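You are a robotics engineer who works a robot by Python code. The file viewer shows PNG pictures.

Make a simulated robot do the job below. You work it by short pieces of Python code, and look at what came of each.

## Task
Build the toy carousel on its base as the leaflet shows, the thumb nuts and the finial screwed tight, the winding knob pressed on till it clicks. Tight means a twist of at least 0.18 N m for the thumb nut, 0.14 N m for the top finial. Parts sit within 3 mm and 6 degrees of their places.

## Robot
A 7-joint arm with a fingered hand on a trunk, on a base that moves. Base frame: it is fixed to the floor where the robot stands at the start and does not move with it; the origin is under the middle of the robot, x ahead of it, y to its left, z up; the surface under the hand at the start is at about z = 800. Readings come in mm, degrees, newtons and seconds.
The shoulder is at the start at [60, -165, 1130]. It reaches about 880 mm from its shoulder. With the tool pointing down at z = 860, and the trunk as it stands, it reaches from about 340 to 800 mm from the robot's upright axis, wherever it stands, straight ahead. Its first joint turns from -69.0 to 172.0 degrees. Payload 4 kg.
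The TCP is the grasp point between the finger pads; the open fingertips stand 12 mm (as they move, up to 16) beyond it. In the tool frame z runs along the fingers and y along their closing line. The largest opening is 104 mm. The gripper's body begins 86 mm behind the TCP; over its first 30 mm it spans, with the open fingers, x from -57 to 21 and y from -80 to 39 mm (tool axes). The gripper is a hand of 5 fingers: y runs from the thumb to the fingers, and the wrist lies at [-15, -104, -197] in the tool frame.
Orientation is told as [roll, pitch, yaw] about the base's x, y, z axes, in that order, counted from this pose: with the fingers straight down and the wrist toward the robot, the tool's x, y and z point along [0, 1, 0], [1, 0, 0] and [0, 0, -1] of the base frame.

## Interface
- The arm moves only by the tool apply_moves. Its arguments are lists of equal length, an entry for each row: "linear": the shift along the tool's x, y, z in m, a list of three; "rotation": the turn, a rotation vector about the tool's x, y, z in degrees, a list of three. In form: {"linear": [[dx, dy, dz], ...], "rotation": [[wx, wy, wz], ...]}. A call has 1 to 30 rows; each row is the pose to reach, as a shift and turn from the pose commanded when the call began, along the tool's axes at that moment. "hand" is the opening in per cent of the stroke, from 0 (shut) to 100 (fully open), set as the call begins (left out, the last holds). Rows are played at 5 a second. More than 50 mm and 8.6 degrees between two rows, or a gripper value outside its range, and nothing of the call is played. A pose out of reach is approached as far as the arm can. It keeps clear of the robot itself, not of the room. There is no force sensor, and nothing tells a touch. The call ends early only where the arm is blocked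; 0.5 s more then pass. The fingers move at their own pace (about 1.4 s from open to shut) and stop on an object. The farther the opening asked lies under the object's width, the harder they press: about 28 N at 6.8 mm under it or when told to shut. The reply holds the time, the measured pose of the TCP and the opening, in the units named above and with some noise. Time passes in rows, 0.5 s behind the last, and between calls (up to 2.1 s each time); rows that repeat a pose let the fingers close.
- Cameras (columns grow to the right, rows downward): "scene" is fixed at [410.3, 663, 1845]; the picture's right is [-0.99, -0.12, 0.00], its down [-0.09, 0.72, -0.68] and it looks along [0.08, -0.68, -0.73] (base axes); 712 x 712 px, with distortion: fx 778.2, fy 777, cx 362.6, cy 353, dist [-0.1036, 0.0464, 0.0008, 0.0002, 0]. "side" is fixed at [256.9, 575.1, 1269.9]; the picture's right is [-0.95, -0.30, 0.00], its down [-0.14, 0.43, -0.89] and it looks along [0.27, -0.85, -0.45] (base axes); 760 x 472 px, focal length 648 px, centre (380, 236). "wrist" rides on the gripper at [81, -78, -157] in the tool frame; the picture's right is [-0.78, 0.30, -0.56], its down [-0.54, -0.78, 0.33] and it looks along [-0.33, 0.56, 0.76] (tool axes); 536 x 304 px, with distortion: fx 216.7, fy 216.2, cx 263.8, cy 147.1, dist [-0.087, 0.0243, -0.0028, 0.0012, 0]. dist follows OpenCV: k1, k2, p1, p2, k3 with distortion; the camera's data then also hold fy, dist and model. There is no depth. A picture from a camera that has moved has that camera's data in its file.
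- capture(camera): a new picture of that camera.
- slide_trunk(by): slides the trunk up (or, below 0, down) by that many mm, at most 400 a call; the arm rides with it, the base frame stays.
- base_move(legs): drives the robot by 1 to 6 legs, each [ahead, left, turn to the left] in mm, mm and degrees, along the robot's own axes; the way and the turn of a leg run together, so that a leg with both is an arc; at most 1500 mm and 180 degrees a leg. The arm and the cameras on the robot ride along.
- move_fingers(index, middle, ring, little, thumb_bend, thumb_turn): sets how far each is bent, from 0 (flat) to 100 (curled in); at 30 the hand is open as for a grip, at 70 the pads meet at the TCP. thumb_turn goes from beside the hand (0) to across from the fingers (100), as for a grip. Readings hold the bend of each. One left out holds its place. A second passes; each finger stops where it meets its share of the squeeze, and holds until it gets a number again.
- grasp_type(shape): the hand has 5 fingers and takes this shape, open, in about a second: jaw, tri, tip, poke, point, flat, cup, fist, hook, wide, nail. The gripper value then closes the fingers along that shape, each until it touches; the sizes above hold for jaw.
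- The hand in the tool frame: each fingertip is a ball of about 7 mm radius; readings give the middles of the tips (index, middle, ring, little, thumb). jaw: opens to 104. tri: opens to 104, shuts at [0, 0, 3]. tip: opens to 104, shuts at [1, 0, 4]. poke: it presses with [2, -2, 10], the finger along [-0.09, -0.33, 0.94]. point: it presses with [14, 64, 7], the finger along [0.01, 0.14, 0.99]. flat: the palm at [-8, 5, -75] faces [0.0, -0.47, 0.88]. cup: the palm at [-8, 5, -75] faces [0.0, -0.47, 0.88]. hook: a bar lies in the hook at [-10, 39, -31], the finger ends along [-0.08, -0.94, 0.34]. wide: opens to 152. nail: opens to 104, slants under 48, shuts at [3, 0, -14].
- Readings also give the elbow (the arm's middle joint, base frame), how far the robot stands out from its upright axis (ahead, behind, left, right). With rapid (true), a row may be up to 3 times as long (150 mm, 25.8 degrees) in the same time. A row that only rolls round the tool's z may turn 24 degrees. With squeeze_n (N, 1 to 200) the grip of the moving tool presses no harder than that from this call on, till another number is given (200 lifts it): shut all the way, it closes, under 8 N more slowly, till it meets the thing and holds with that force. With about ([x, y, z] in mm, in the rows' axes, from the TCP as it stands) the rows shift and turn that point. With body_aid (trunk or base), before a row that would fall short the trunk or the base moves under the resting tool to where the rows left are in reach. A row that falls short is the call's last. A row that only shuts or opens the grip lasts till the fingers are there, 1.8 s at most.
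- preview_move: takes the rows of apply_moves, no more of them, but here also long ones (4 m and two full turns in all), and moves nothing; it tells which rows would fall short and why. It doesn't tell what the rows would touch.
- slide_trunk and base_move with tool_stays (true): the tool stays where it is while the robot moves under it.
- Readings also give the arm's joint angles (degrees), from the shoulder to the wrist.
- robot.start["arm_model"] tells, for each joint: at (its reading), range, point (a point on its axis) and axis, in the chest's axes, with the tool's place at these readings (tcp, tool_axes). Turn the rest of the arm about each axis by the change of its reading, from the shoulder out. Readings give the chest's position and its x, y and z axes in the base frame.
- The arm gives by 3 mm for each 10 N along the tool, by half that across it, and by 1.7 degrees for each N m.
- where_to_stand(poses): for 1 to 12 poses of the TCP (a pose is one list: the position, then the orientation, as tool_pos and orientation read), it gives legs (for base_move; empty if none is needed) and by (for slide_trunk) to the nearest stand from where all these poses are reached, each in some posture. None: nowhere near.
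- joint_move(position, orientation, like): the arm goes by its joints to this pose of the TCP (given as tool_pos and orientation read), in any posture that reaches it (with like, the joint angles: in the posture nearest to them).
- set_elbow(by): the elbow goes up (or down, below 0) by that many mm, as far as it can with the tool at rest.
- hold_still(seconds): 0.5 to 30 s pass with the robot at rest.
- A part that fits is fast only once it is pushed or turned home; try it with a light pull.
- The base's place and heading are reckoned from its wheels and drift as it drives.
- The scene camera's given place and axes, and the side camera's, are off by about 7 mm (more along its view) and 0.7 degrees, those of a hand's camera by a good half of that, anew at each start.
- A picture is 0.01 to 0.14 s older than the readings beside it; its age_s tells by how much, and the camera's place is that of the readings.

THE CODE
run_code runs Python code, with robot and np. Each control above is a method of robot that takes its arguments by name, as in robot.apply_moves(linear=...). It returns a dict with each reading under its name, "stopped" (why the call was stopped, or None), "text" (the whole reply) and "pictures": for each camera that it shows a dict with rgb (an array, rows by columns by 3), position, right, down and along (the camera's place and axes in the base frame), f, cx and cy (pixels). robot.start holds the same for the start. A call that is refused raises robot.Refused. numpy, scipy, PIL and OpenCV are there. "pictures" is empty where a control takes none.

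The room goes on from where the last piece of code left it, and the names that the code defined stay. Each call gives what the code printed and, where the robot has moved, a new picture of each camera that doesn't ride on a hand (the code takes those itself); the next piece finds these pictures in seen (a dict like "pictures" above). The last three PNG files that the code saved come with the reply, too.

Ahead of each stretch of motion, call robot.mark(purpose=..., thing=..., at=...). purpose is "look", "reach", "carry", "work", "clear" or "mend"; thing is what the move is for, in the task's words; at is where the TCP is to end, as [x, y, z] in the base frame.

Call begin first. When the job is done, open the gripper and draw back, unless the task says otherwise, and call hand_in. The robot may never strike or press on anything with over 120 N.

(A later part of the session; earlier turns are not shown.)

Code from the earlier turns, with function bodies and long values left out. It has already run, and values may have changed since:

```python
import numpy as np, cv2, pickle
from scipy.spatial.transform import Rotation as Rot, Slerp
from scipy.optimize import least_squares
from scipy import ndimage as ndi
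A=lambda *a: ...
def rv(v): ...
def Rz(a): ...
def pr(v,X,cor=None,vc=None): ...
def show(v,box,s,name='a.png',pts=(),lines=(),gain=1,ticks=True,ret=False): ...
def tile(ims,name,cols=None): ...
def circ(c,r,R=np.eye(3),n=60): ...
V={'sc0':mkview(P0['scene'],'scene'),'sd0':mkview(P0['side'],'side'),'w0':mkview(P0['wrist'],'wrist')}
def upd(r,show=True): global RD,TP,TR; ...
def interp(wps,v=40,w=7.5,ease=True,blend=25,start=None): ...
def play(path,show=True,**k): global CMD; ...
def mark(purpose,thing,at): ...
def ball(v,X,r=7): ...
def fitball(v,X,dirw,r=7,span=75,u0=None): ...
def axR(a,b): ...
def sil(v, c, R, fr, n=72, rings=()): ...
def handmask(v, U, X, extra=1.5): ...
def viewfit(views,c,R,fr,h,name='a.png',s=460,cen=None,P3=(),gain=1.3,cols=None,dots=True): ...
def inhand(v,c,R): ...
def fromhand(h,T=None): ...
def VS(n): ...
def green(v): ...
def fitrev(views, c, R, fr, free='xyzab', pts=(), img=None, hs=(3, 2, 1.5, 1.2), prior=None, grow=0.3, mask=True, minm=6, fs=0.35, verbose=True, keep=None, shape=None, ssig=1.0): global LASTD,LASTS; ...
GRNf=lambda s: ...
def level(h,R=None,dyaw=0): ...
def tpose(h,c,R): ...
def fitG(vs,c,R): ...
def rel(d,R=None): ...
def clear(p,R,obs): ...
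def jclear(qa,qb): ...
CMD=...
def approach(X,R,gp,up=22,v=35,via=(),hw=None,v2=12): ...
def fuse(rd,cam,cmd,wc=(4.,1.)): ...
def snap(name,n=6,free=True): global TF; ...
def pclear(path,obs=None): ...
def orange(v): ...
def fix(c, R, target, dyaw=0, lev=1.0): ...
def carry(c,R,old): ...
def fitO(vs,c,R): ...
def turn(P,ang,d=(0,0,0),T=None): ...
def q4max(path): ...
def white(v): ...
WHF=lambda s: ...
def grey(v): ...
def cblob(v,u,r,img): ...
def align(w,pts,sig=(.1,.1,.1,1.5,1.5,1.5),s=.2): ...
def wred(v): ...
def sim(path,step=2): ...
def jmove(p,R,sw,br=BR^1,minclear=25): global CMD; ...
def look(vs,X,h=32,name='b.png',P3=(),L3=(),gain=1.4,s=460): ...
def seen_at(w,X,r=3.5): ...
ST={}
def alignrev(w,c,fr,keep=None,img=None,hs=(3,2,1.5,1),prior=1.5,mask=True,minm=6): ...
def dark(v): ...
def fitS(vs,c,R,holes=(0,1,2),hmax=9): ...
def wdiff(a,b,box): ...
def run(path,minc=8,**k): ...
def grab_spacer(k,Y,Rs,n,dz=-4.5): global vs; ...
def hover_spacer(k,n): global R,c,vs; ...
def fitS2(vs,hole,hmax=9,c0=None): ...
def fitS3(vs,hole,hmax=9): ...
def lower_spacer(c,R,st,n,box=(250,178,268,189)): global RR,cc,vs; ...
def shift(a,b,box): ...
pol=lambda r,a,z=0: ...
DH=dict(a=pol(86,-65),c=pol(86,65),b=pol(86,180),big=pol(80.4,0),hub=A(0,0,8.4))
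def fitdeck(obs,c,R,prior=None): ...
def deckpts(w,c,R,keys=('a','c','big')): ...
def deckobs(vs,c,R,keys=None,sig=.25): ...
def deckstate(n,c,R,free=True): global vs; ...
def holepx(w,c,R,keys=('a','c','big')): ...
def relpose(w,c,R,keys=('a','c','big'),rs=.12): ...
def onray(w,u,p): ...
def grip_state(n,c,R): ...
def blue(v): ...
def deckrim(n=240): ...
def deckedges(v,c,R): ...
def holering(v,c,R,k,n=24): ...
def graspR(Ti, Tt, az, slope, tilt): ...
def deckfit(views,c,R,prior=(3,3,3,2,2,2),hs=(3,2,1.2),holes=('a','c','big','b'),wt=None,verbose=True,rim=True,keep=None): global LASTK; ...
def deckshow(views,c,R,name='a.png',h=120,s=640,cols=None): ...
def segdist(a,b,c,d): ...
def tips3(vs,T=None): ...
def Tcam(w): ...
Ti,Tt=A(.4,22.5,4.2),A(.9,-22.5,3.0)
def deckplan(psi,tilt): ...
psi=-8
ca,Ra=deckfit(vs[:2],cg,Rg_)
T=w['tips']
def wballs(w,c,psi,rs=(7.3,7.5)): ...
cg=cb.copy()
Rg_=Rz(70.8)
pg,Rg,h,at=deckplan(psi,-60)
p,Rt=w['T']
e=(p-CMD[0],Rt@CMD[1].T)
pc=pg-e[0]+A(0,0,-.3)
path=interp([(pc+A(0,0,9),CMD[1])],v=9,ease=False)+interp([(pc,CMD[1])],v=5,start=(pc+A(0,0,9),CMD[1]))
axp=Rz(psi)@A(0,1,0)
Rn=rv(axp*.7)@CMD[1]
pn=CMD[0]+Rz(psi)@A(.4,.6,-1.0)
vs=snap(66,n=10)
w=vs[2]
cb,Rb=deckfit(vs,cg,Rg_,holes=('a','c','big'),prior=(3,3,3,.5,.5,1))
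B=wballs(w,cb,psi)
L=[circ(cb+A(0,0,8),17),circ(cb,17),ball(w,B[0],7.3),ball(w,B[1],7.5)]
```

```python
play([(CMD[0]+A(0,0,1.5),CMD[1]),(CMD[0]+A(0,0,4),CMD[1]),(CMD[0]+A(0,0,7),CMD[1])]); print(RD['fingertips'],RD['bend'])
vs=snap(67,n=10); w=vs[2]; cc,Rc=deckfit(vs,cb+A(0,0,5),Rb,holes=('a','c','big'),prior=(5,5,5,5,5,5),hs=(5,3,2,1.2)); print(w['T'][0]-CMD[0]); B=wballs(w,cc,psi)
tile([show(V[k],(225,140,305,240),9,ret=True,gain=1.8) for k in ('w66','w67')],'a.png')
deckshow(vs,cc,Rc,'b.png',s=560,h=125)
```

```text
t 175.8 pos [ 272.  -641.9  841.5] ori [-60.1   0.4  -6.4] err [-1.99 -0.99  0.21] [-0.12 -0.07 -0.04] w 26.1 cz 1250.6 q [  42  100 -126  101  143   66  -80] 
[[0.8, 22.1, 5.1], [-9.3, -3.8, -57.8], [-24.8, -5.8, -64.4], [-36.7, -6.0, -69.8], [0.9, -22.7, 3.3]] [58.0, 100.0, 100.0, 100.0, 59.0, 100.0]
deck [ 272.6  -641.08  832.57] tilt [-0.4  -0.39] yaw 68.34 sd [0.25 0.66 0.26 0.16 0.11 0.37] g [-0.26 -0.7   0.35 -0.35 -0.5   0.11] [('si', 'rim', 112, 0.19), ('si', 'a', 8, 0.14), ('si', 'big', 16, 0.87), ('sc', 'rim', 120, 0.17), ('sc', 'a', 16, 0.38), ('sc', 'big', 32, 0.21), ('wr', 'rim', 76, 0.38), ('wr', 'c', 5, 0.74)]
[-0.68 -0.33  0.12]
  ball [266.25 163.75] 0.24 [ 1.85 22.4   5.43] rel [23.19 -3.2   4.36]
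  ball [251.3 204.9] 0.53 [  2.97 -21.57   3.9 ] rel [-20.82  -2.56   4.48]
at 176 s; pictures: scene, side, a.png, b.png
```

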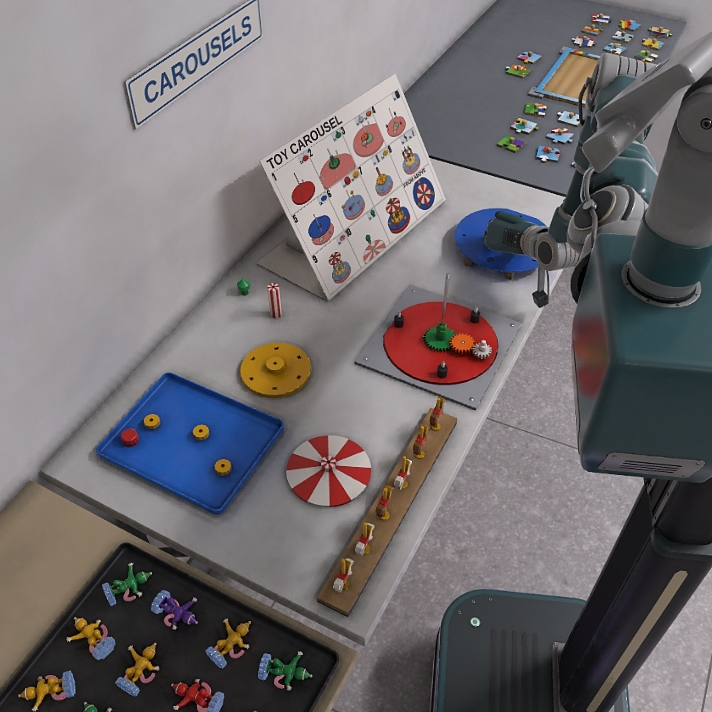

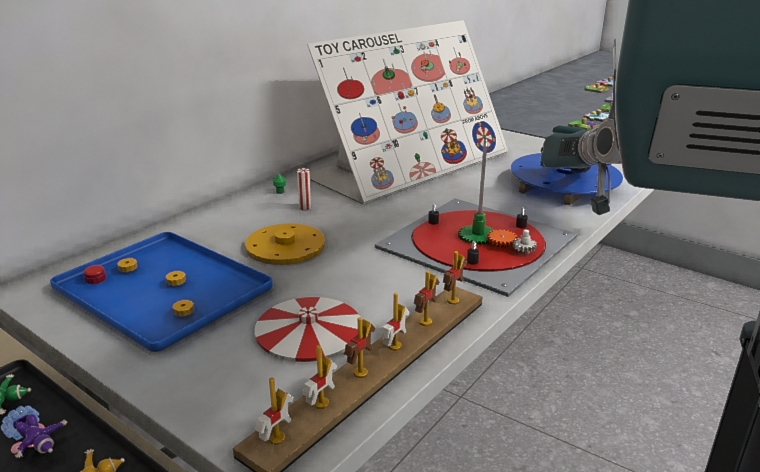

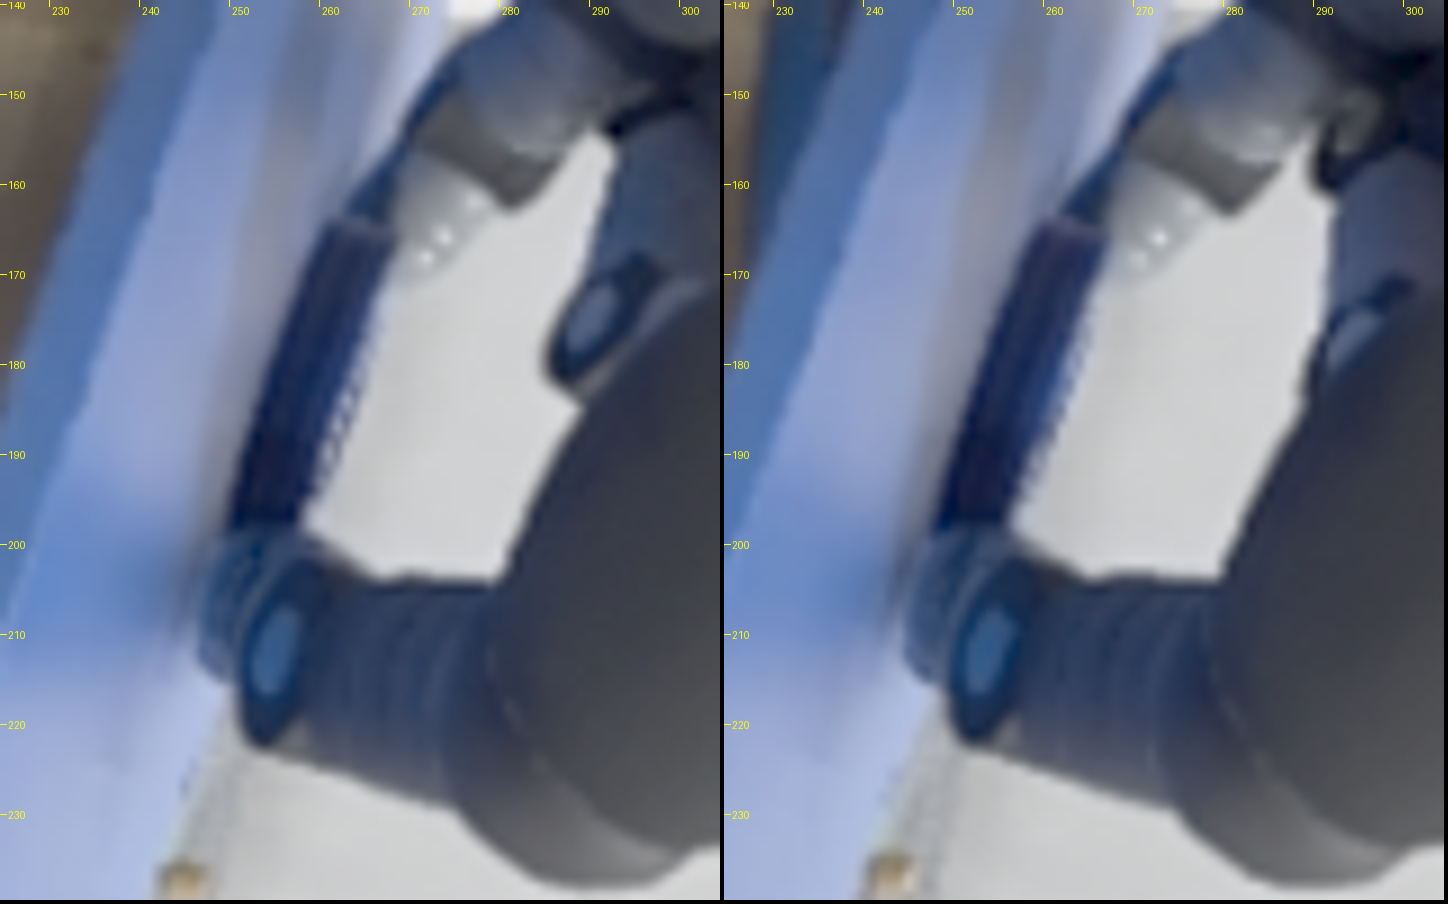

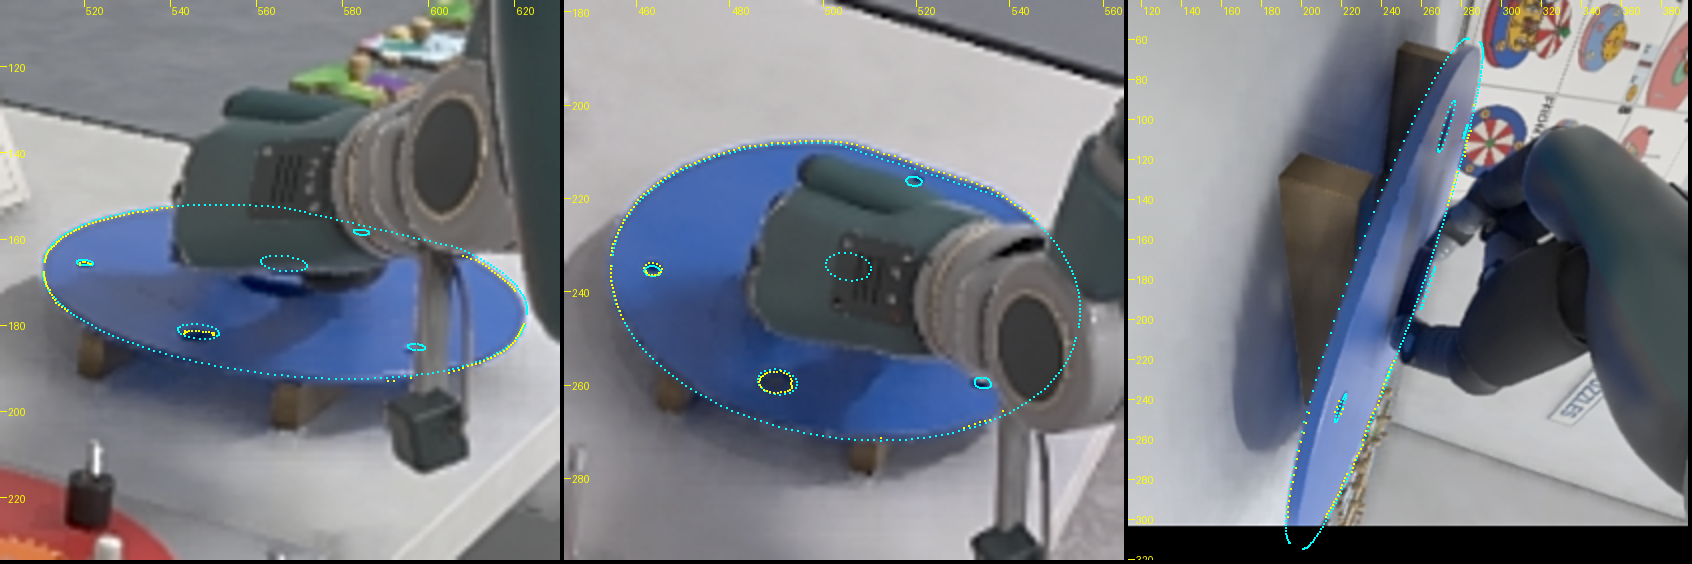

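```python
mark('carry','deck',(389.4,-350.2,843))
play(interp([(CMD[0]+A(0,0,36),CMD[1])],v=10)); print(RD['fingertips'],RD['bend'])
vs=snap(68,n=12); w=vs[2]; cd,Rd=deckfit(vs,cc+A(0,0,36),Rc,holes=('a','c','big'),prior=(5,5,5,5,5,5),hs=(4,3,2,1.2)); print(w['T'][0]-CMD[0])
def shift(a,b,box,ch=None):
    x0,y0,x1,y1=box; ga=a['rgb'].astype(np.float32).mean(2); gb=b['rgb'].astype(np.float32).mean(2); yy,xx=np.mgrid[y0:y1,x0:x1]; P=ga[y0:y1,x0:x1]; P=(P-P.mean())/P.std()
    def f(s): Q=ndi.map_coordinates(gb,[yy+s[1],xx+s[0]],order=3); return ((Q-Q.mean())/Q.std()-P).ravel()
    s=least_squares(f,[0.01,0.01],diff_step=None); return s.x,round(float(np.std(s.fun)),2)
for nm,box in dict(hub=(252,170,272,196),thumb=(246,203,262,222),index=(268,150,284,164)).items(): print(nm,shift(V['w66'],V['w67'],box),shift(V['w67'],V['w68'],box))
tile([show(V[k],(225,140,305,240),9,ret=True,gain=1.8) for k in ('w67','w68')],'a.png')
deckshow(vs,cd,Rd,'b.png',s=560,h=125)
```

```text
t 177.2 pos [ 276.1 -641.5  877.3] ori [-60.    0.4  -6.3] err [ 2.11 -0.59  0.01] [-0.02 -0.09  0.06] w 27.9 cz 1250.6 q [  42  107 -121  107  143   62  -84] 
[[1.5, 22.5, 3.8], [-8.8, -1.8, -58.3], [-25.2, -3.8, -64.8], [-36.7, -6.0, -69.8], [0.3, -21.2, 2.8]] [58.0, 100.0, 100.0, 100.0, 60.0, 100.0]
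deck [ 274.26 -643.65  866.92] tilt [0.93 0.33] yaw 69.58 sd [0.25 0.5  0.26 0.16 0.1  0.36] g [-0.37 -0.28 -0.12 -0.39  0.08  0.18] [('si', 'rim', 120, 0.13), ('si', 'a', 8, 0.73), ('si', 'big', 25, 0.8), ('sc', 'rim', 149, 0.24), ('sc', 'a', 16, 0.53), ('sc', 'big', 32, 0.2), ('wr', 'rim', 71, 0.27), ('wr', 'c', 7, 0.29)]
[ 0.79 -0.08  0.14]
hub (array([-1.61,  0.24]), 0.12) (array([0.13, 1.41]), 0.15)
thumb (array([-1.58,  0.26]), 0.11) (array([ 1.49, -0.78]), 0.14)
index (array([-1.01,  0.61]), 0.16) (array([ 0.11, -0.67]), 0.13)
at 177 s; pictures: scene, side, a.png, b.png
```

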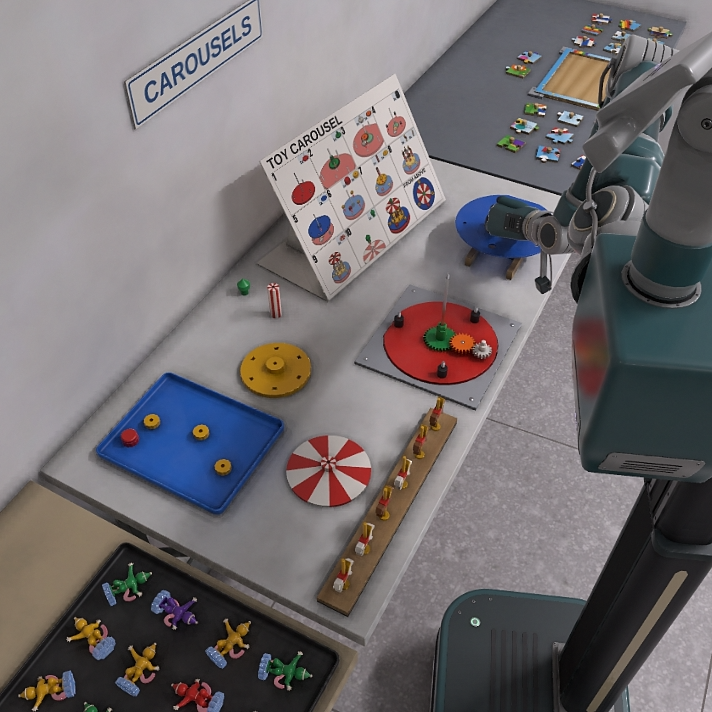

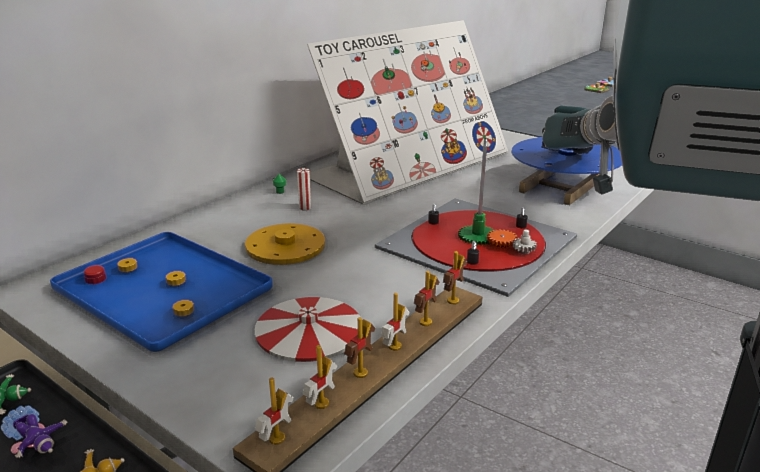

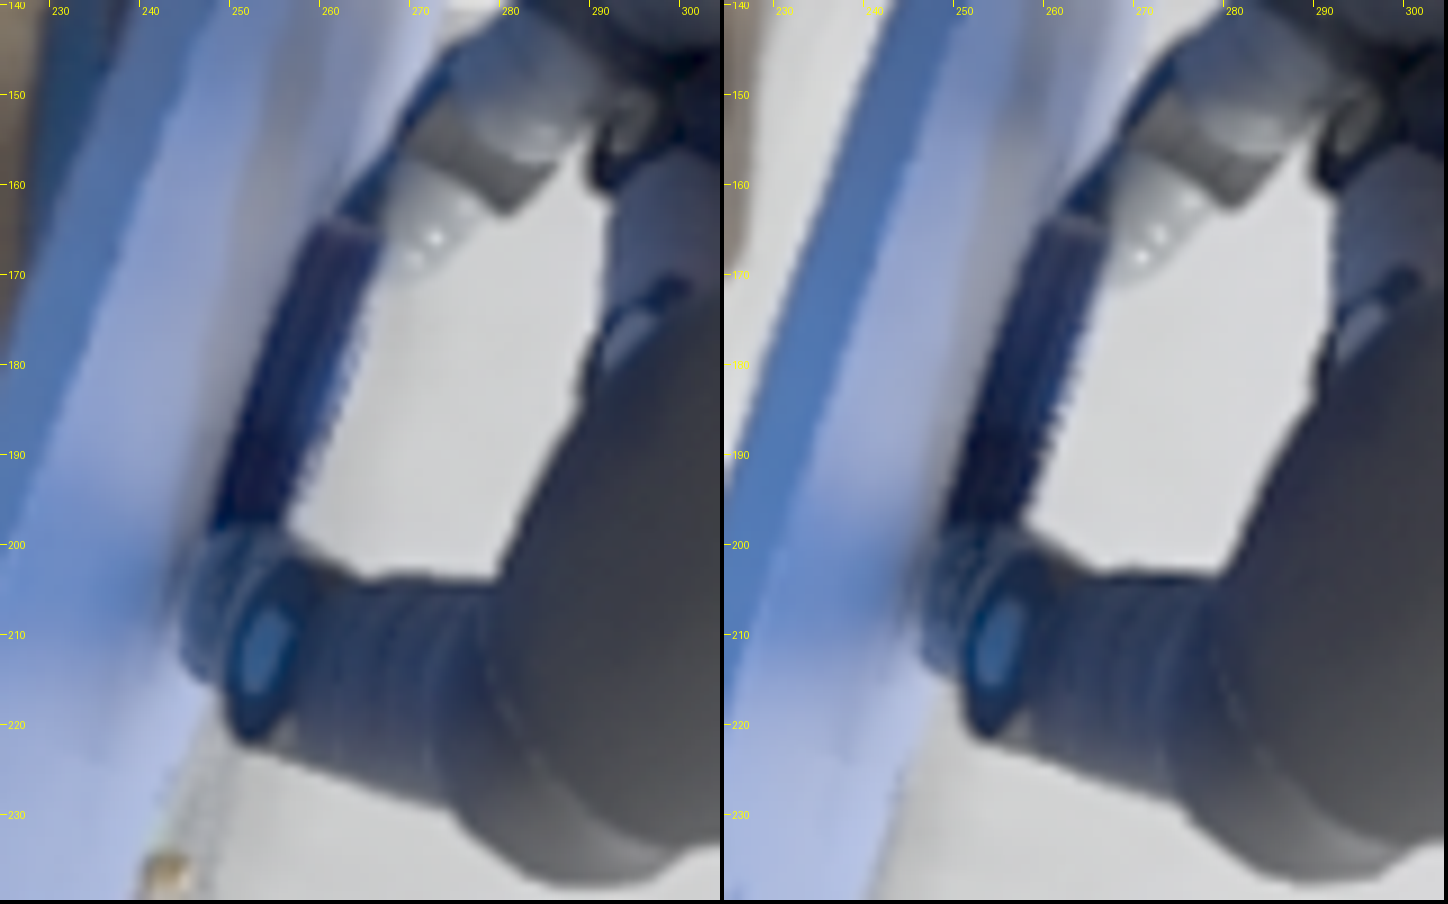

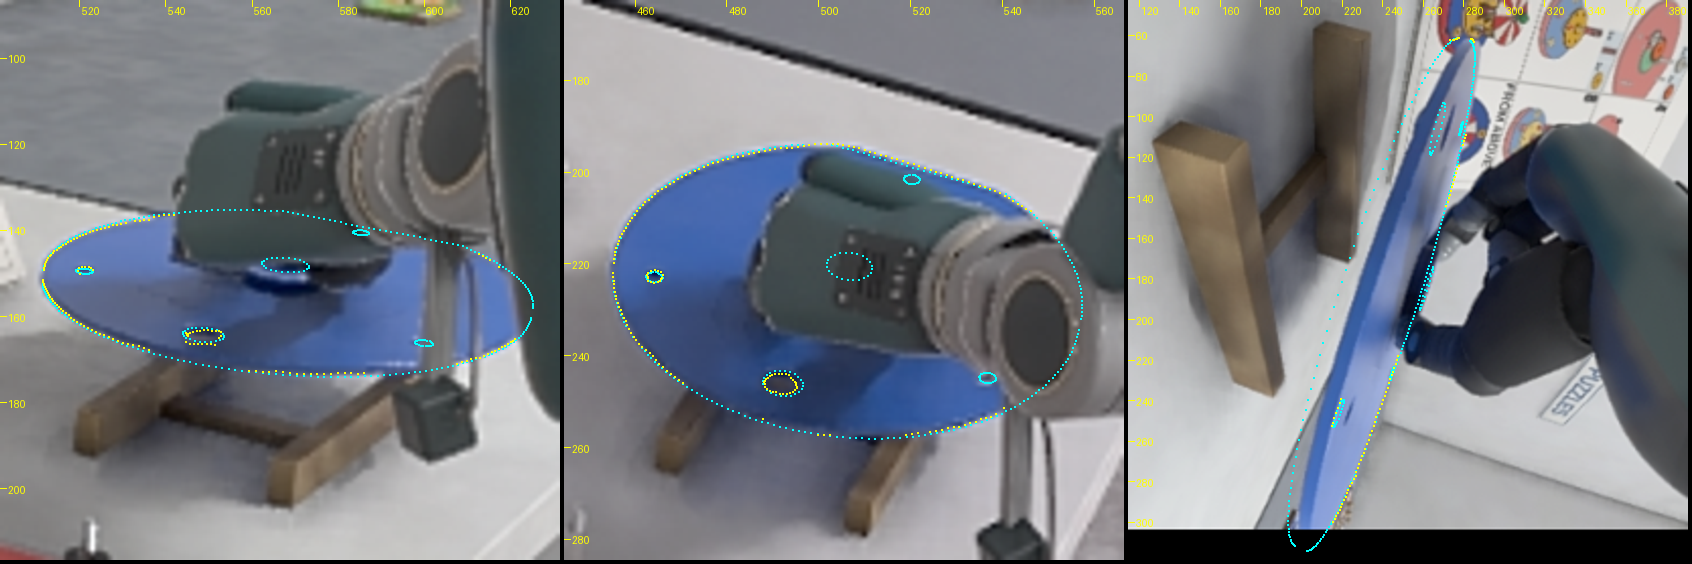

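```python
def rimfit_w(w,c,R,free=(3,4,5,0,1,2),hs=(12,8,5,3,2)):
    return deckfit([w],c,R,prior=(1,1,1,6,6,.3),hs=hs,holes=())
for n,c0,R0c in ((66,cb,Rb),(67,cc,Rc),(68,cd,Rd)):
    vs=VS(n); c1,R1=rimfit_w(vs[2],c0,R0c); c2,R2=deckfit(vs,c1,R1,holes=('a','c','big'),prior=(5,5,5,5,5,5),hs=(3,2,1.2,1.2)); hh=inhand(vs[2],c2,R2); print('  inhand',hh[0],hh[1][:,2],hh[1][:,0])
cd,Rd=c2,R2
deckshow(vs,cd,Rd,'b.png',s=600,h=125)
```

```text
deck [ 273.87 -643.17  826.62] tilt [ 0.13 -0.02] yaw 70.97 sd [0.74 0.96 0.28 0.24 0.14 0.3 ] g [-0.05  0.  ] [('wr', 'rim', 77, 0.15)]
deck [ 273.84 -642.99  826.56] tilt [0.19 0.11] yaw 70.95 sd [0.21 0.55 0.21 0.15 0.09 0.34] g [-0.22 -0.28  0.11 -0.28 -0.18  0.02] [('si', 'rim', 115, 0.16), ('si', 'a', 8, 0.15), ('si', 'big', 25, 0.4), ('sc', 'rim', 119, 0.2), ('sc', 'a', 16, 0.17), ('sc', 'big', 32, 0.19), ('wr', 'rim', 76, 0.17), ('wr', 'a', 7, 0.49), ('wr', 'c', 5, 0.94)]
  inhand [5.92 0.46 5.86] [-0.87 -0.   -0.5 ] [ 0.49  0.22 -0.84]
deck [ 273.19 -641.2   832.92] tilt [-0.8  -0.72] yaw 68.35 sd [0.72 0.95 0.29 0.24 0.15 0.3 ] g [-0.06  0.  ] [('wr', 'rim', 93, 0.26)]
deck [ 272.61 -640.98  832.6 ] tilt [-0.41 -0.39] yaw 68.29 sd [0.24 0.66 0.26 0.16 0.11 0.37] g [-0.28 -0.71  0.36 -0.36 -0.5   0.11] [('si', 'rim', 113, 0.19), ('si', 'a', 8, 0.11), ('si', 'big', 16, 0.9), ('sc', 'rim', 118, 0.18), ('sc', 'a', 16, 0.4), ('sc', 'big', 32, 0.19), ('wr', 'rim', 76, 0.41), ('wr', 'c', 5, 0.75)]
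  inhand [ 7.73 -0.66  4.24] [-0.87 -0.01 -0.49] [ 0.47  0.26 -0.84]
deck [ 275.46 -642.74  868.47] tilt [ 0.87 -1.15] yaw 69.58 sd [0.59 0.7  0.25 0.18 0.1  0.3 ] g [0.24 0.  ] [('wr', 'rim', 133, 0.14)]
deck [ 273.51 -640.36  869.04] tilt [ 1.01 -0.9 ] yaw 68.82 sd [0.27 0.51 0.21 0.14 0.09 0.45] g [ 0.22 -0.72  0.4   0.01 -0.47  0.  ] [('si', 'rim', 125, 0.46), ('si', 'a', 8, 0.5), ('si', 'big', 16, 1.09), ('sc', 'rim', 142, 0.17), ('sc', 'a', 16, 0.31), ('sc', 'big', 32, 0.71), ('wr', 'rim', 122, 0.21)]
  inhand [ 7.52 -1.28  3.78] [-0.87  0.01 -0.49] [ 0.47  0.26 -0.84]
at 177 s; pictures: b.png
```

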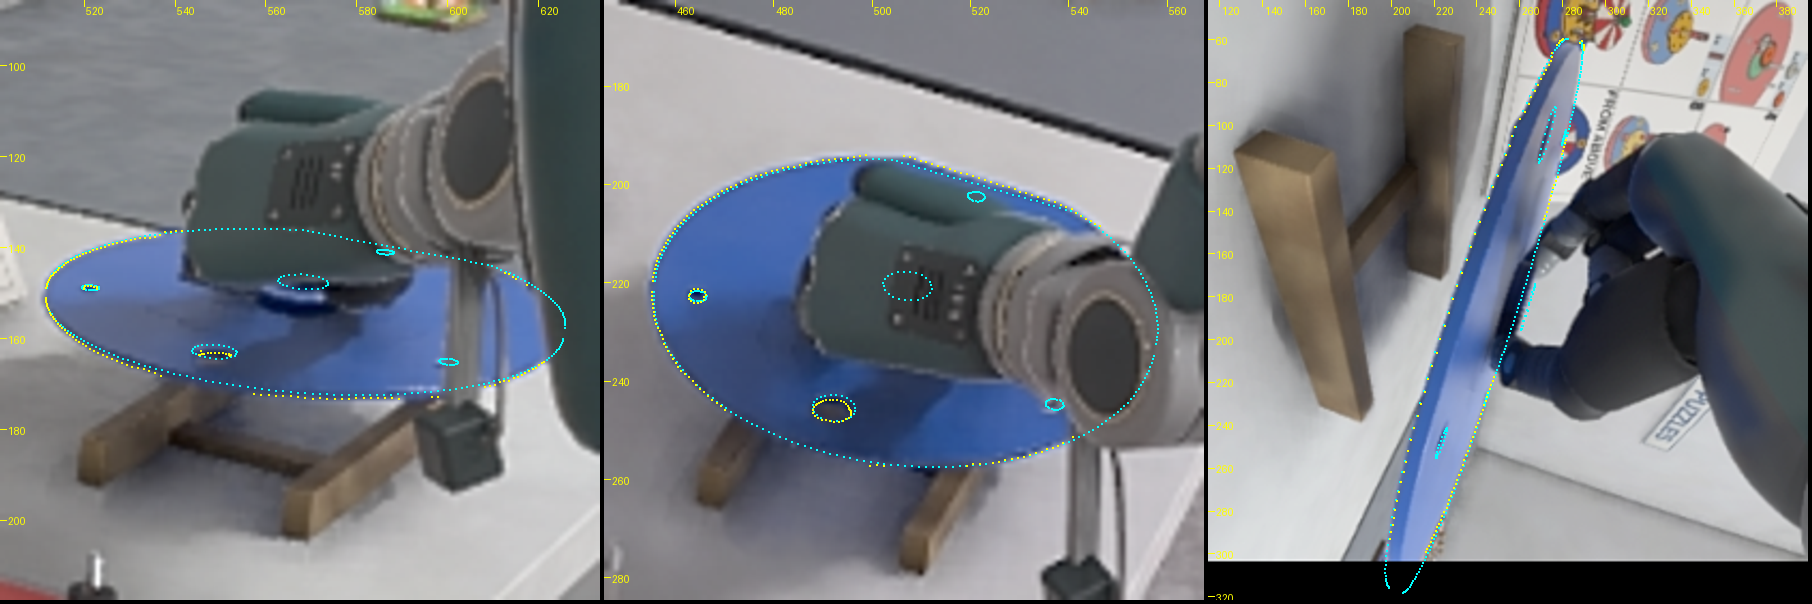

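```python
vs=VS(68); cF,RF=deckfit(vs[:2],cd,Rd,holes=('a','big'),prior=(5,5,5,5,5,5),hs=(2,1.2,1.2)); cW,RW=rimfit_w(vs[2],cF,RF,hs=(5,3,2,1.2))
cd=(cF+cW)/2; Rd=axR(*(.5*np.degrees(Rot.from_matrix(RW@Rz(-70.3)).as_rotvec()[:2])))@Rz(70.3)
h=(CMD[1].T@(cd-CMD[0]),CMD[1].T@Rd); print(h[0])
def at(c,yaw): Rt=Rz(yaw)@h[1].T; return (A(c)-Rt@h[0],Rt)
path=interp([at((292,-590,975),95),at((325,-510,993),118),at((389.4,-350.2,990),160)],v=30,w=6.5); print(len(path))
print(min((p+R@h[0])[2] for p,R in path if np.linalg.norm((p+R@h[0])[:2]-A(389.4,-350.2))<150))
run(path,minc=5); print(RD['fingertips'],RD['bend'])
vs=snap(69,n=10); c0=A(389.4,-350.2,990); cF,RF=deckfit(vs[:2],c0,Rz(160),holes=('a','b','c','big'),prior=(5,5,5,5,5,5),hs=(5,3,2,1.2)); cW,RW=rimfit_w(vs[2],cF,RF,hs=(8,5,3,2,1.2))
deckshow(vs,cF,RF,'b.png',s=600,h=125)
tile([show(V[k],(205,140,305,240),8,ret=True,gain=1.8) for k in ('w68','w69')],'a.png')
```

```text
deck [ 274.29 -644.17  866.84] tilt [1.13 0.5 ] yaw 69.64 sd [0.27 0.78 0.46 0.21 0.17 0.38] g [-0.4  -0.2  -0.2  -0.38] [('si', 'rim', 119, 0.19), ('si', 'a', 8, 0.73), ('si', 'big', 25, 0.68), ('sc', 'rim', 149, 0.23), ('sc', 'a', 16, 0.5), ('sc', 'big', 32, 0.21)]
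deck [ 275.6  -642.99  868.39] tilt [ 0.88 -1.19] yaw 69.65 sd [0.58 0.76 0.25 0.18 0.1  0.3 ] g [0.35 0.  ] [('wr', 'rim', 131, 0.14)]
[7.1  1.32 7.04]
16
990.0
end q [ 20 125 -95 125  47  53 -60] min margins [86 17 27 19 25 55 88] elbow-axle 451 elbow end [ 120.69 -416.74 1416.73] err 0.0 {'leaf': 177, 'axle': 12, 'horse': 195}
t 180.8 pos [ 387.4 -352.   999. ] ori [-60.7   0.2  83.1] err [ 0.77 -0.79 -0.64] [-0.24 -0.14 -0.24] w 28.3 cz 1251.5 q [ 20 125 -95 126  48  54 -61] 
[[0.5, 21.9, 3.8], [-8.9, -2.1, -58.9], [-25.2, -3.8, -64.8], [-36.7, -6.0, -69.8], [1.1, -21.3, 3.2]] [58.0, 100.0, 100.0, 100.0, 59.0, 100.0]
deck [ 389.39 -350.35  989.79] tilt [-0.17 -1.51] yaw 154.87 sd [0.15 0.39 0.24 0.14 0.11 0.23] g [ 0.    0.15  0.16 -0.37] [('si', 'rim', 194, 0.27), ('si', 'a', 11, 0.74), ('si', 'b', 1, 1.0), ('si', 'big', 24, 0.29), ('sc', 'rim', 197, 0.17), ('sc', 'a', 16, 0.42), ('sc', 'b', 16, 0.23), ('sc', 'big', 32, 0.14)]
deck [ 389.68 -350.61  989.98] tilt [ 0.42 -1.27] yaw 154.86 sd [0.63 0.55 0.25 0.08 0.18 0.3 ] g [-0.06  0.  ] [('wr', 'rim', 166, 0.05)]
at 181 s; pictures: scene, side, b.png, a.png
```

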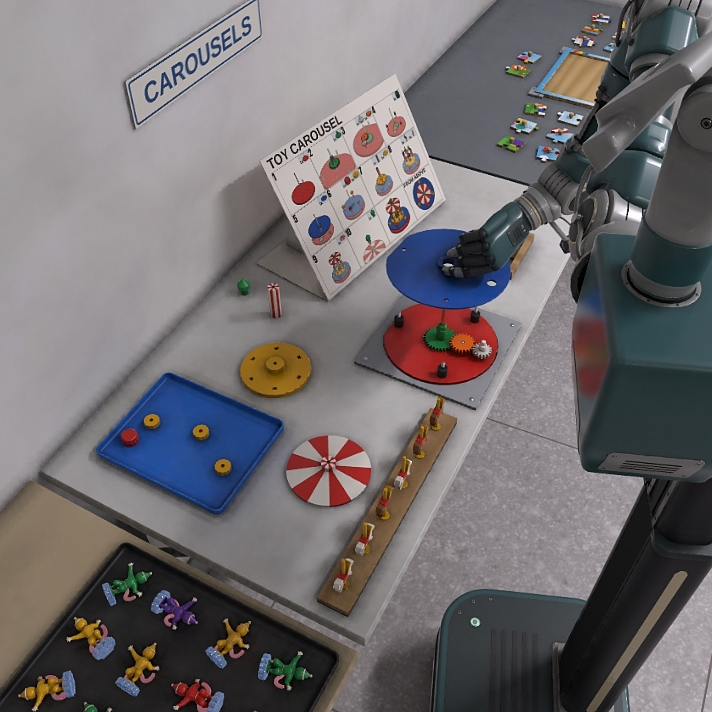

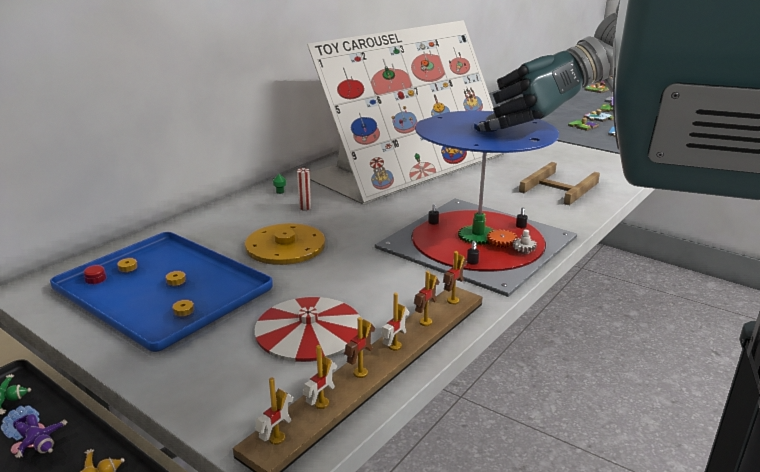

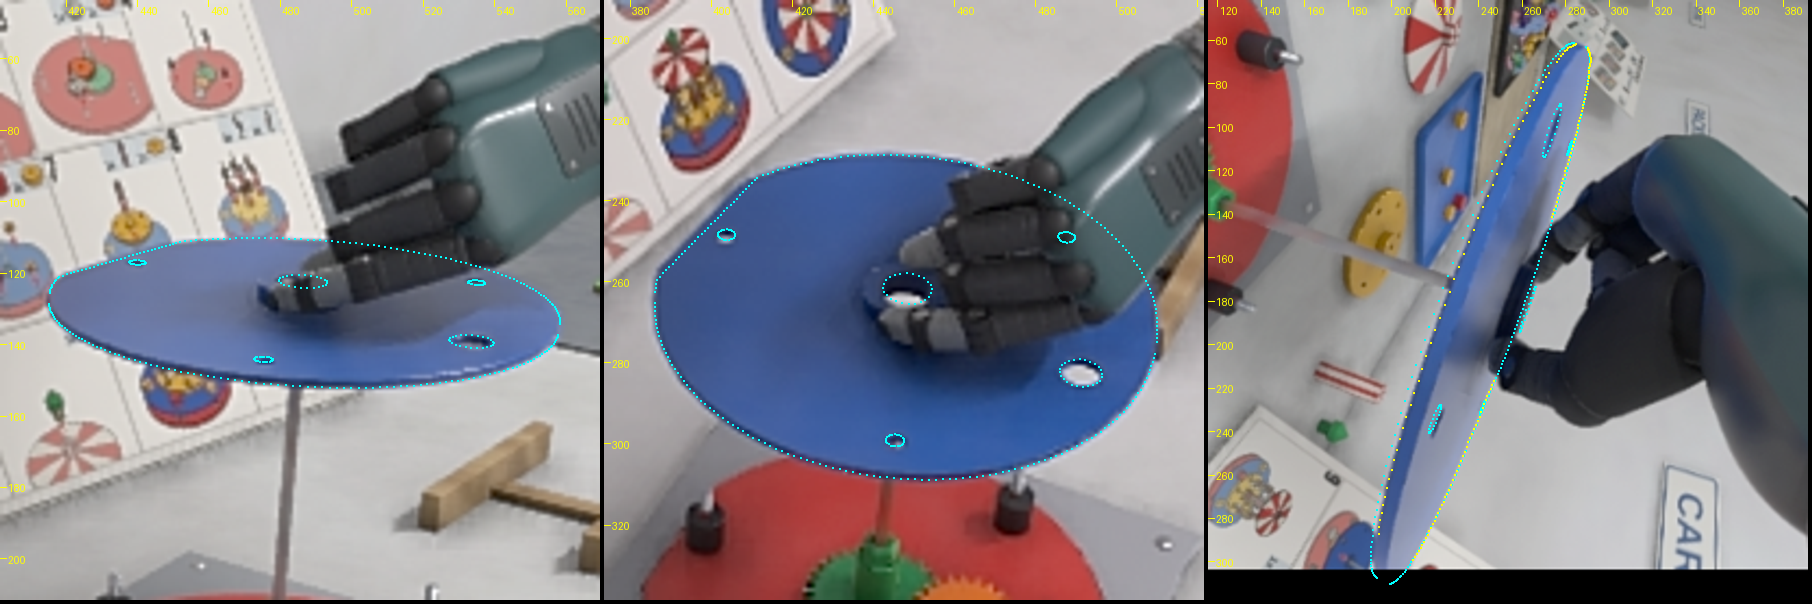

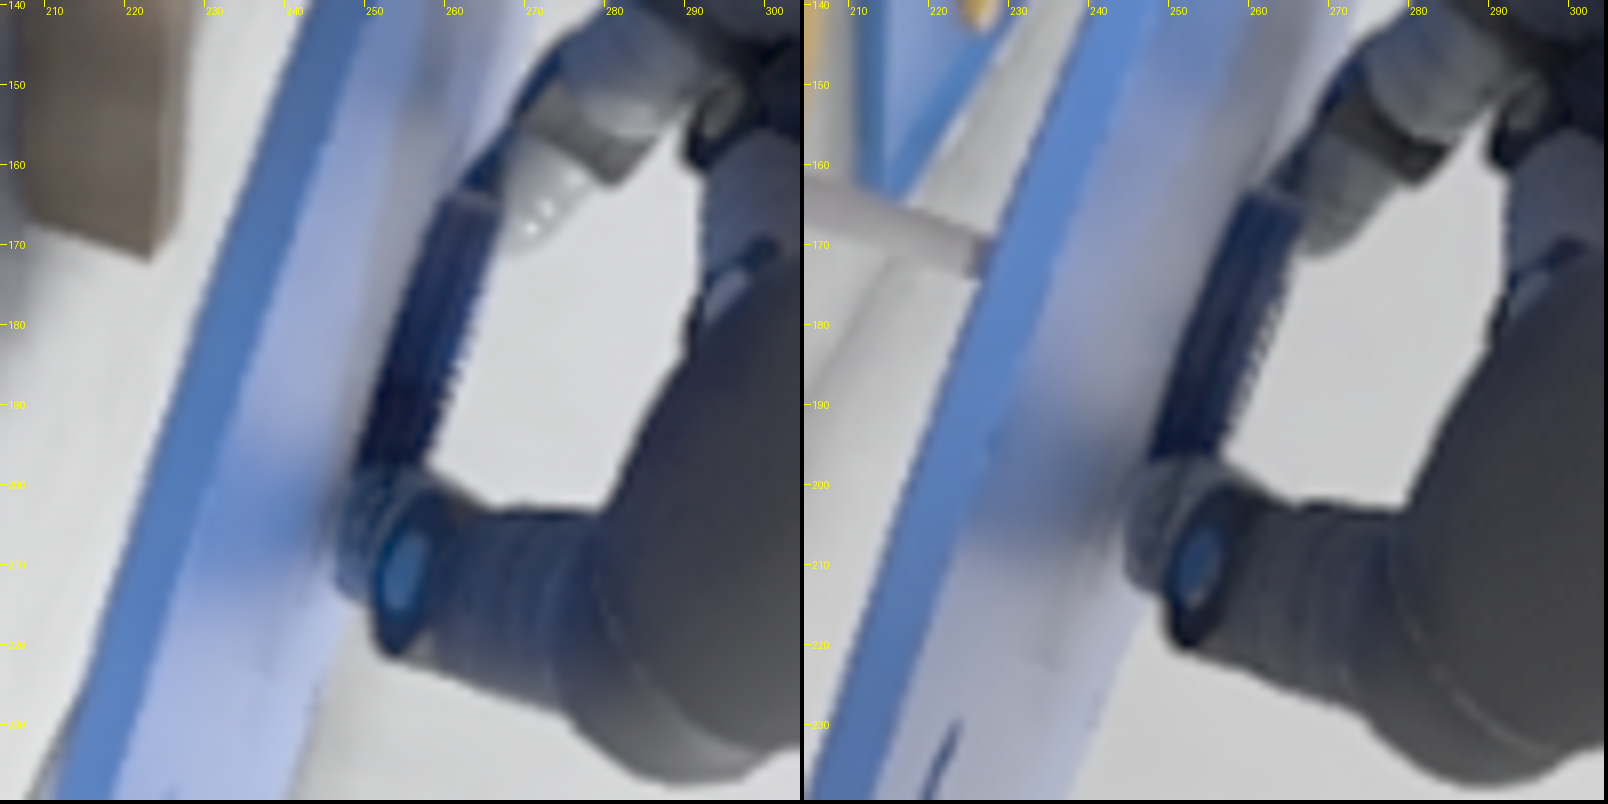

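```python
def sethold(c,R):
    global h; h=(CMD[1].T@(A(c)-CMD[0]),CMD[1].T@R)
def tiltof(R): return np.degrees(R[:2,2])
def mk(tx,ty,yaw): return axR(-ty,tx)@Rz(yaw)
cd=(cF+cW)/2; Rd=mk(.15,-1.35,154.87); sethold(cd,Rd)
AX=A(389.4,-350.2)
path=interp([at((*AX,950),160),at((*AX,866),160)],v=22,w=3); print(len(path)); sim(path); play(path); print(RD['fingertips'],RD['bend'])
vs=snap(70,n=12); c0=A(*AX,866); cF,RF=deckfit(vs[:2],c0,Rz(160),holes=('a','b','c','big'),prior=(5,5,5,5,5,5),hs=(4,3,2,1.2)); cW,RW=rimfit_w(vs[2],cF,RF,hs=(8,5,3,2,1.2))
deckshow(vs[:2],cF,RF,'b.png',s=800,h=125)
show(vs[2],(120,30,380,304),4,'a.png',gain=1.5)
```

```text
7
end q [  20  103 -101  109   48   55  -70] min margins [ 85  24  46  21 116  60 102] elbow-axle 415 elbow end [ 163.   -461.38 1302.83] err 0.0 {'leaf': 226, 'axle': -12, 'horse': 160}
t 182.6 pos [ 386.3 -350.4  875.4] ori [-60.9   1.2  88.4] err [-0.22  0.56 -0.36] [ 0.1  -0.06 -0.06] w 28.3 cz 1251.5 q [  21  103 -102  109   49   55  -71] 
[[0.5, 21.9, 3.8], [-8.9, -2.1, -58.9], [-25.2, -3.8, -64.8], [-36.7, -6.0, -69.8], [0.5, -21.0, 3.1]] [58.0, 100.0, 100.0, 100.0, 59.0, 100.0]
deck [ 389.64 -350.36  866.6 ] tilt [-0.37  1.37] yaw 161.19 sd [0.14 0.44 0.31 0.17 0.13 0.21] g [ 0.13 -0.31  0.26 -0.5 ] [('si', 'rim', 164, 0.25), ('si', 'a', 16, 0.32), ('si', 'b', 14, 0.6), ('si', 'big', 32, 0.19), ('sc', 'rim', 154, 0.22), ('sc', 'a', 16, 0.43), ('sc', 'b', 16, 0.43), ('sc', 'big', 32, 0.2)]
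deck [ 389.51 -350.36  866.52] tilt [0.42 1.88] yaw 161.2 sd [0.65 0.63 0.24 0.1  0.18 0.3 ] g [0.05 0.  ] [('wr', 'rim', 149, 0.08)]
at 183 s; pictures: scene, side, b.png, a.png
```

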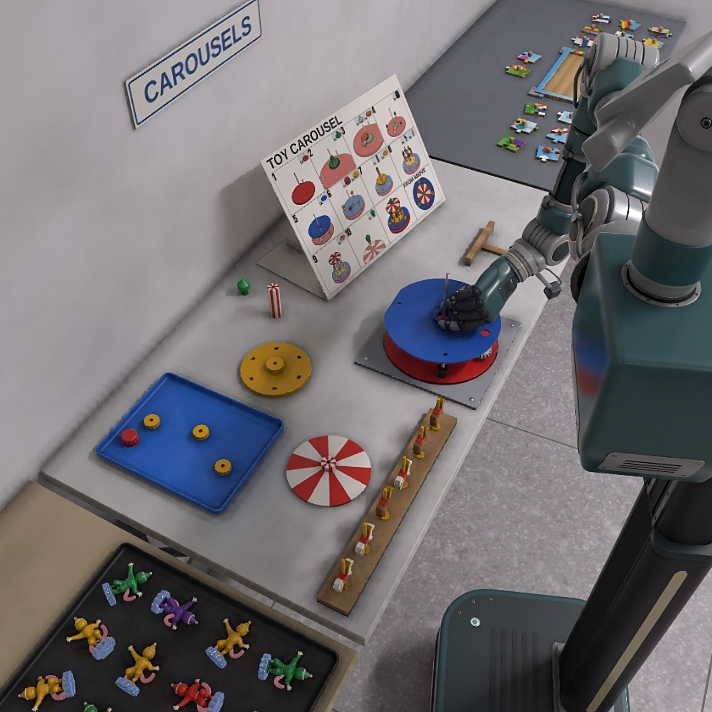

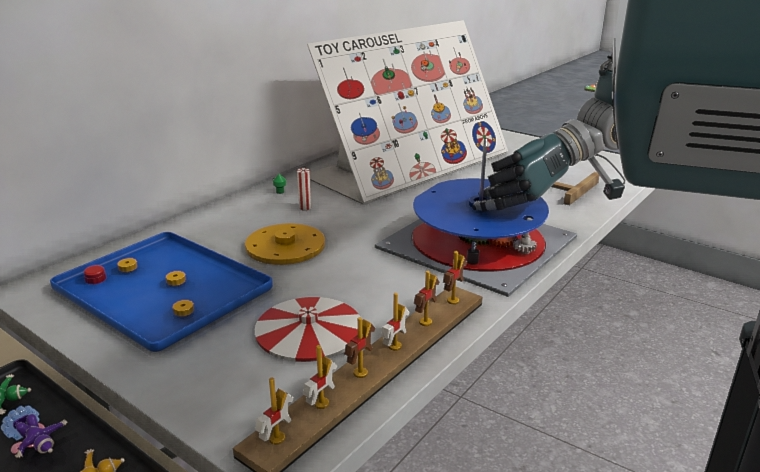

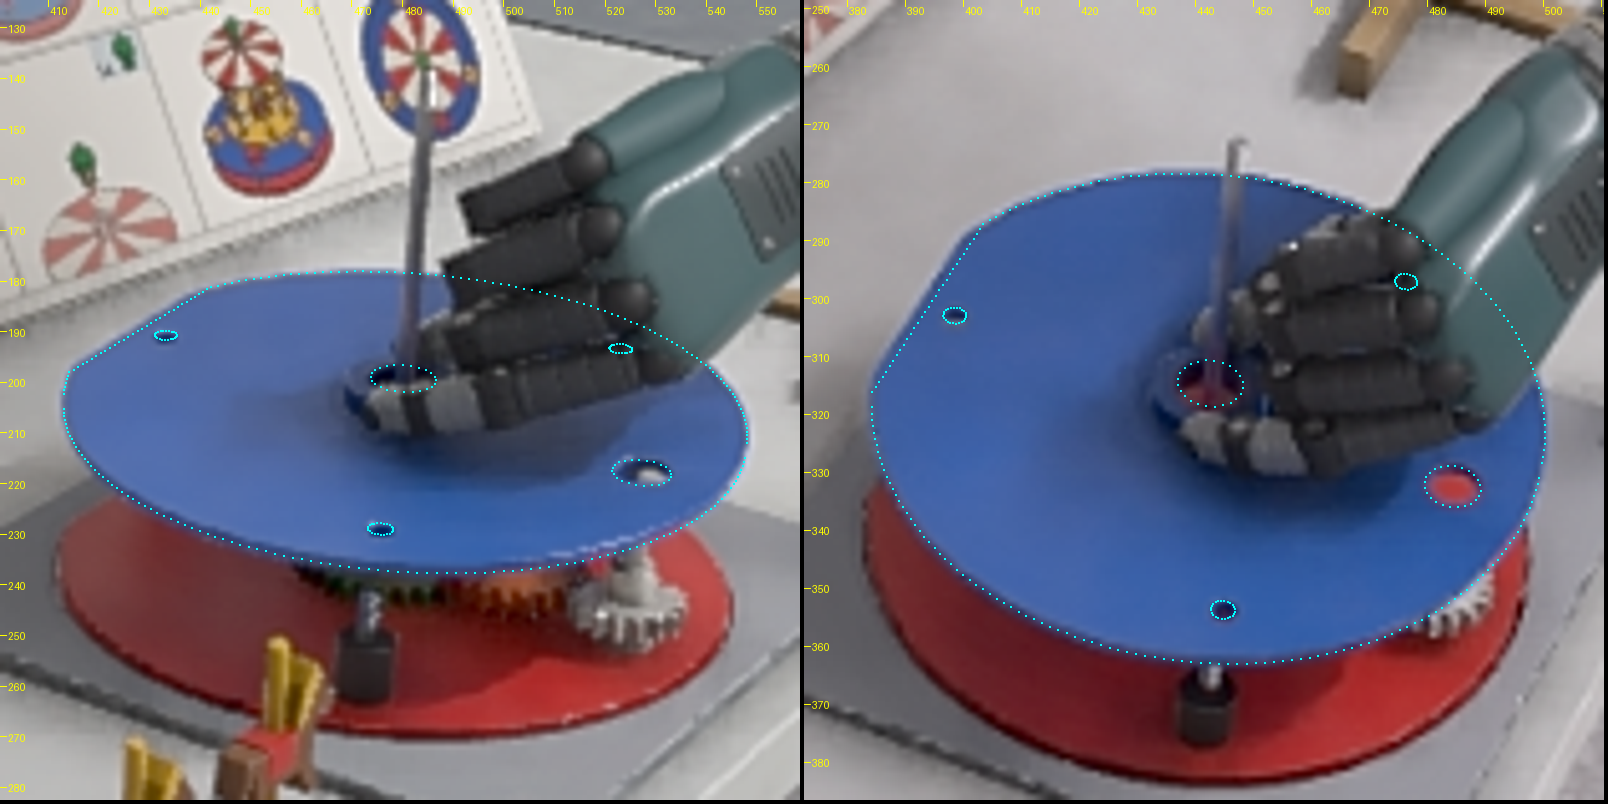

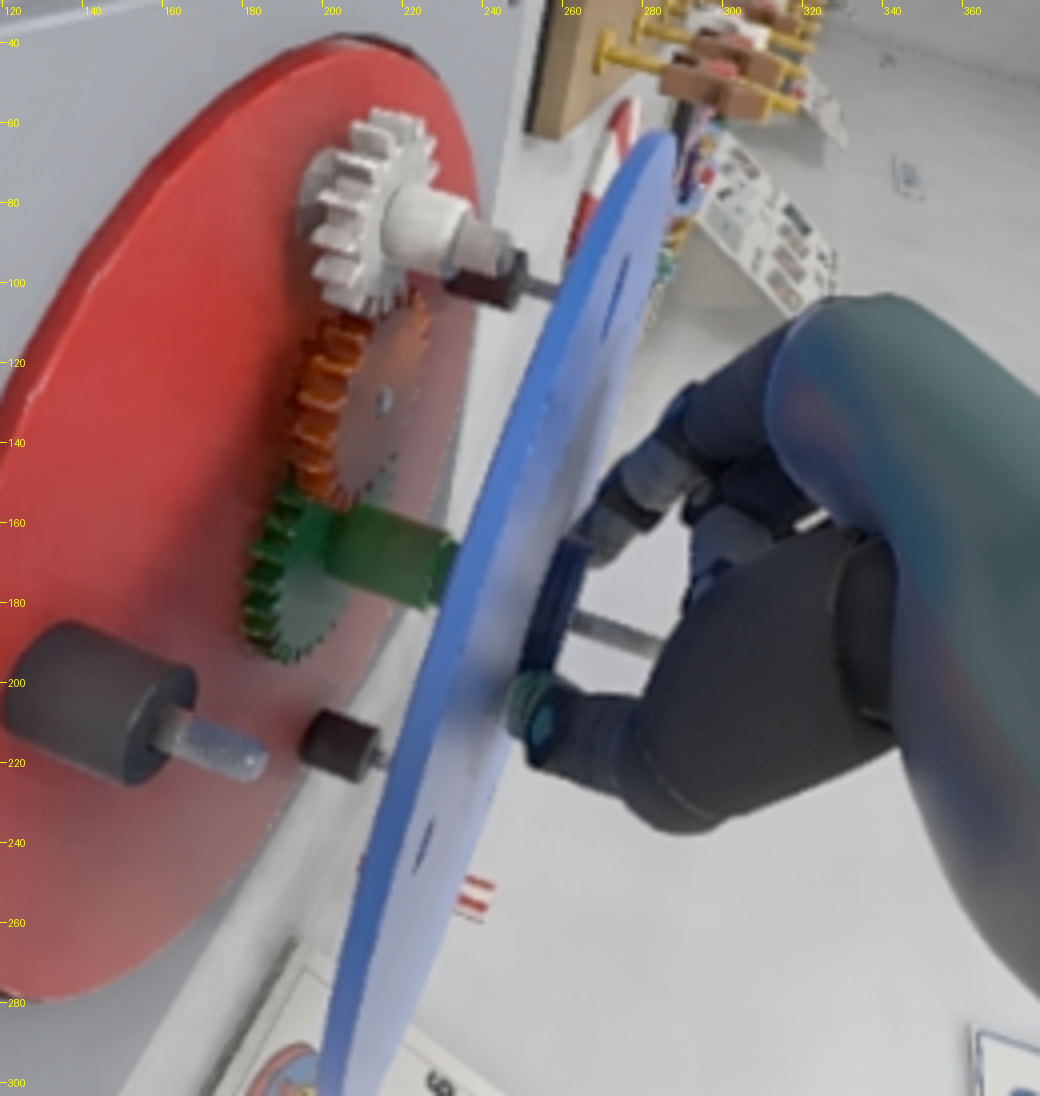

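```python
vs=snap(71,n=12); cF,RF=deckfit(vs[:2],cF,RF,holes=('a','b','c','big'),prior=(5,5,5,5,5,5),hs=(3,2,1.2)); cW,RW=rimfit_w(vs[2],cF,RF,hs=(5,3,2,1.2))
for nm,box in dict(hub=(252,170,272,196),thumb=(246,203,262,222),index=(268,150,284,164),hole=(218,230,232,252)).items(): print(nm,shift(V['w70'],V['w71'],box))
w=vs[2]; print(ST)
L=[circ(A(*AX,z),r) for z,r in ((841,9.2),(826,9.2),(880,3),(895,3))]+[circ(ST[k],2.5) if len(ST[k])==3 else circ(A(*ST[k],842.4),2.5) for k in ST]+[circ(A(313.4,-322.3,845),4),circ(A(313.4,-322.3,835.5),6.5)]
L+=[cW+holering(w,cW,RW,k)[0]@RW.T for k in DH]+[circ(cW,17,RW)]
show(w,(140,60,310,290),5.5,'a.png',gain=1.5,lines=[pr(w,l) for l in L])
```

```text
deck [ 389.63 -350.4   866.57] tilt [-0.38  1.37] yaw 161.23 sd [0.14 0.45 0.31 0.17 0.13 0.21] g [ 0.12 -0.32  0.26 -0.49] [('si', 'rim', 164, 0.23), ('si', 'a', 16, 0.4), ('si', 'b', 14, 0.55), ('si', 'big', 32, 0.2), ('sc', 'rim', 154, 0.22), ('sc', 'a', 16, 0.42), ('sc', 'b', 16, 0.42), ('sc', 'big', 32, 0.22)]
deck [ 389.53 -350.37  866.53] tilt [0.42 1.89] yaw 161.23 sd [0.65 0.63 0.24 0.1  0.18 0.3 ] g [0.05 0.  ] [('wr', 'rim', 148, 0.08)]
hub (array([-0.,  0.]), 0.01)
thumb (array([-0.,  0.]), 0.01)
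index (array([0., 0.]), 0.01)
hole (array([-0.,  0.]), 0.01)
{'stA': array([ 382.06, -264.64,  842.6 ]), 'stB': array([ 470.1 , -379.43,  842.6 ]), 'stC': array([ 328.81, -410.2 ,  842.6 ])}
at 183 s; pictures: a.png
```

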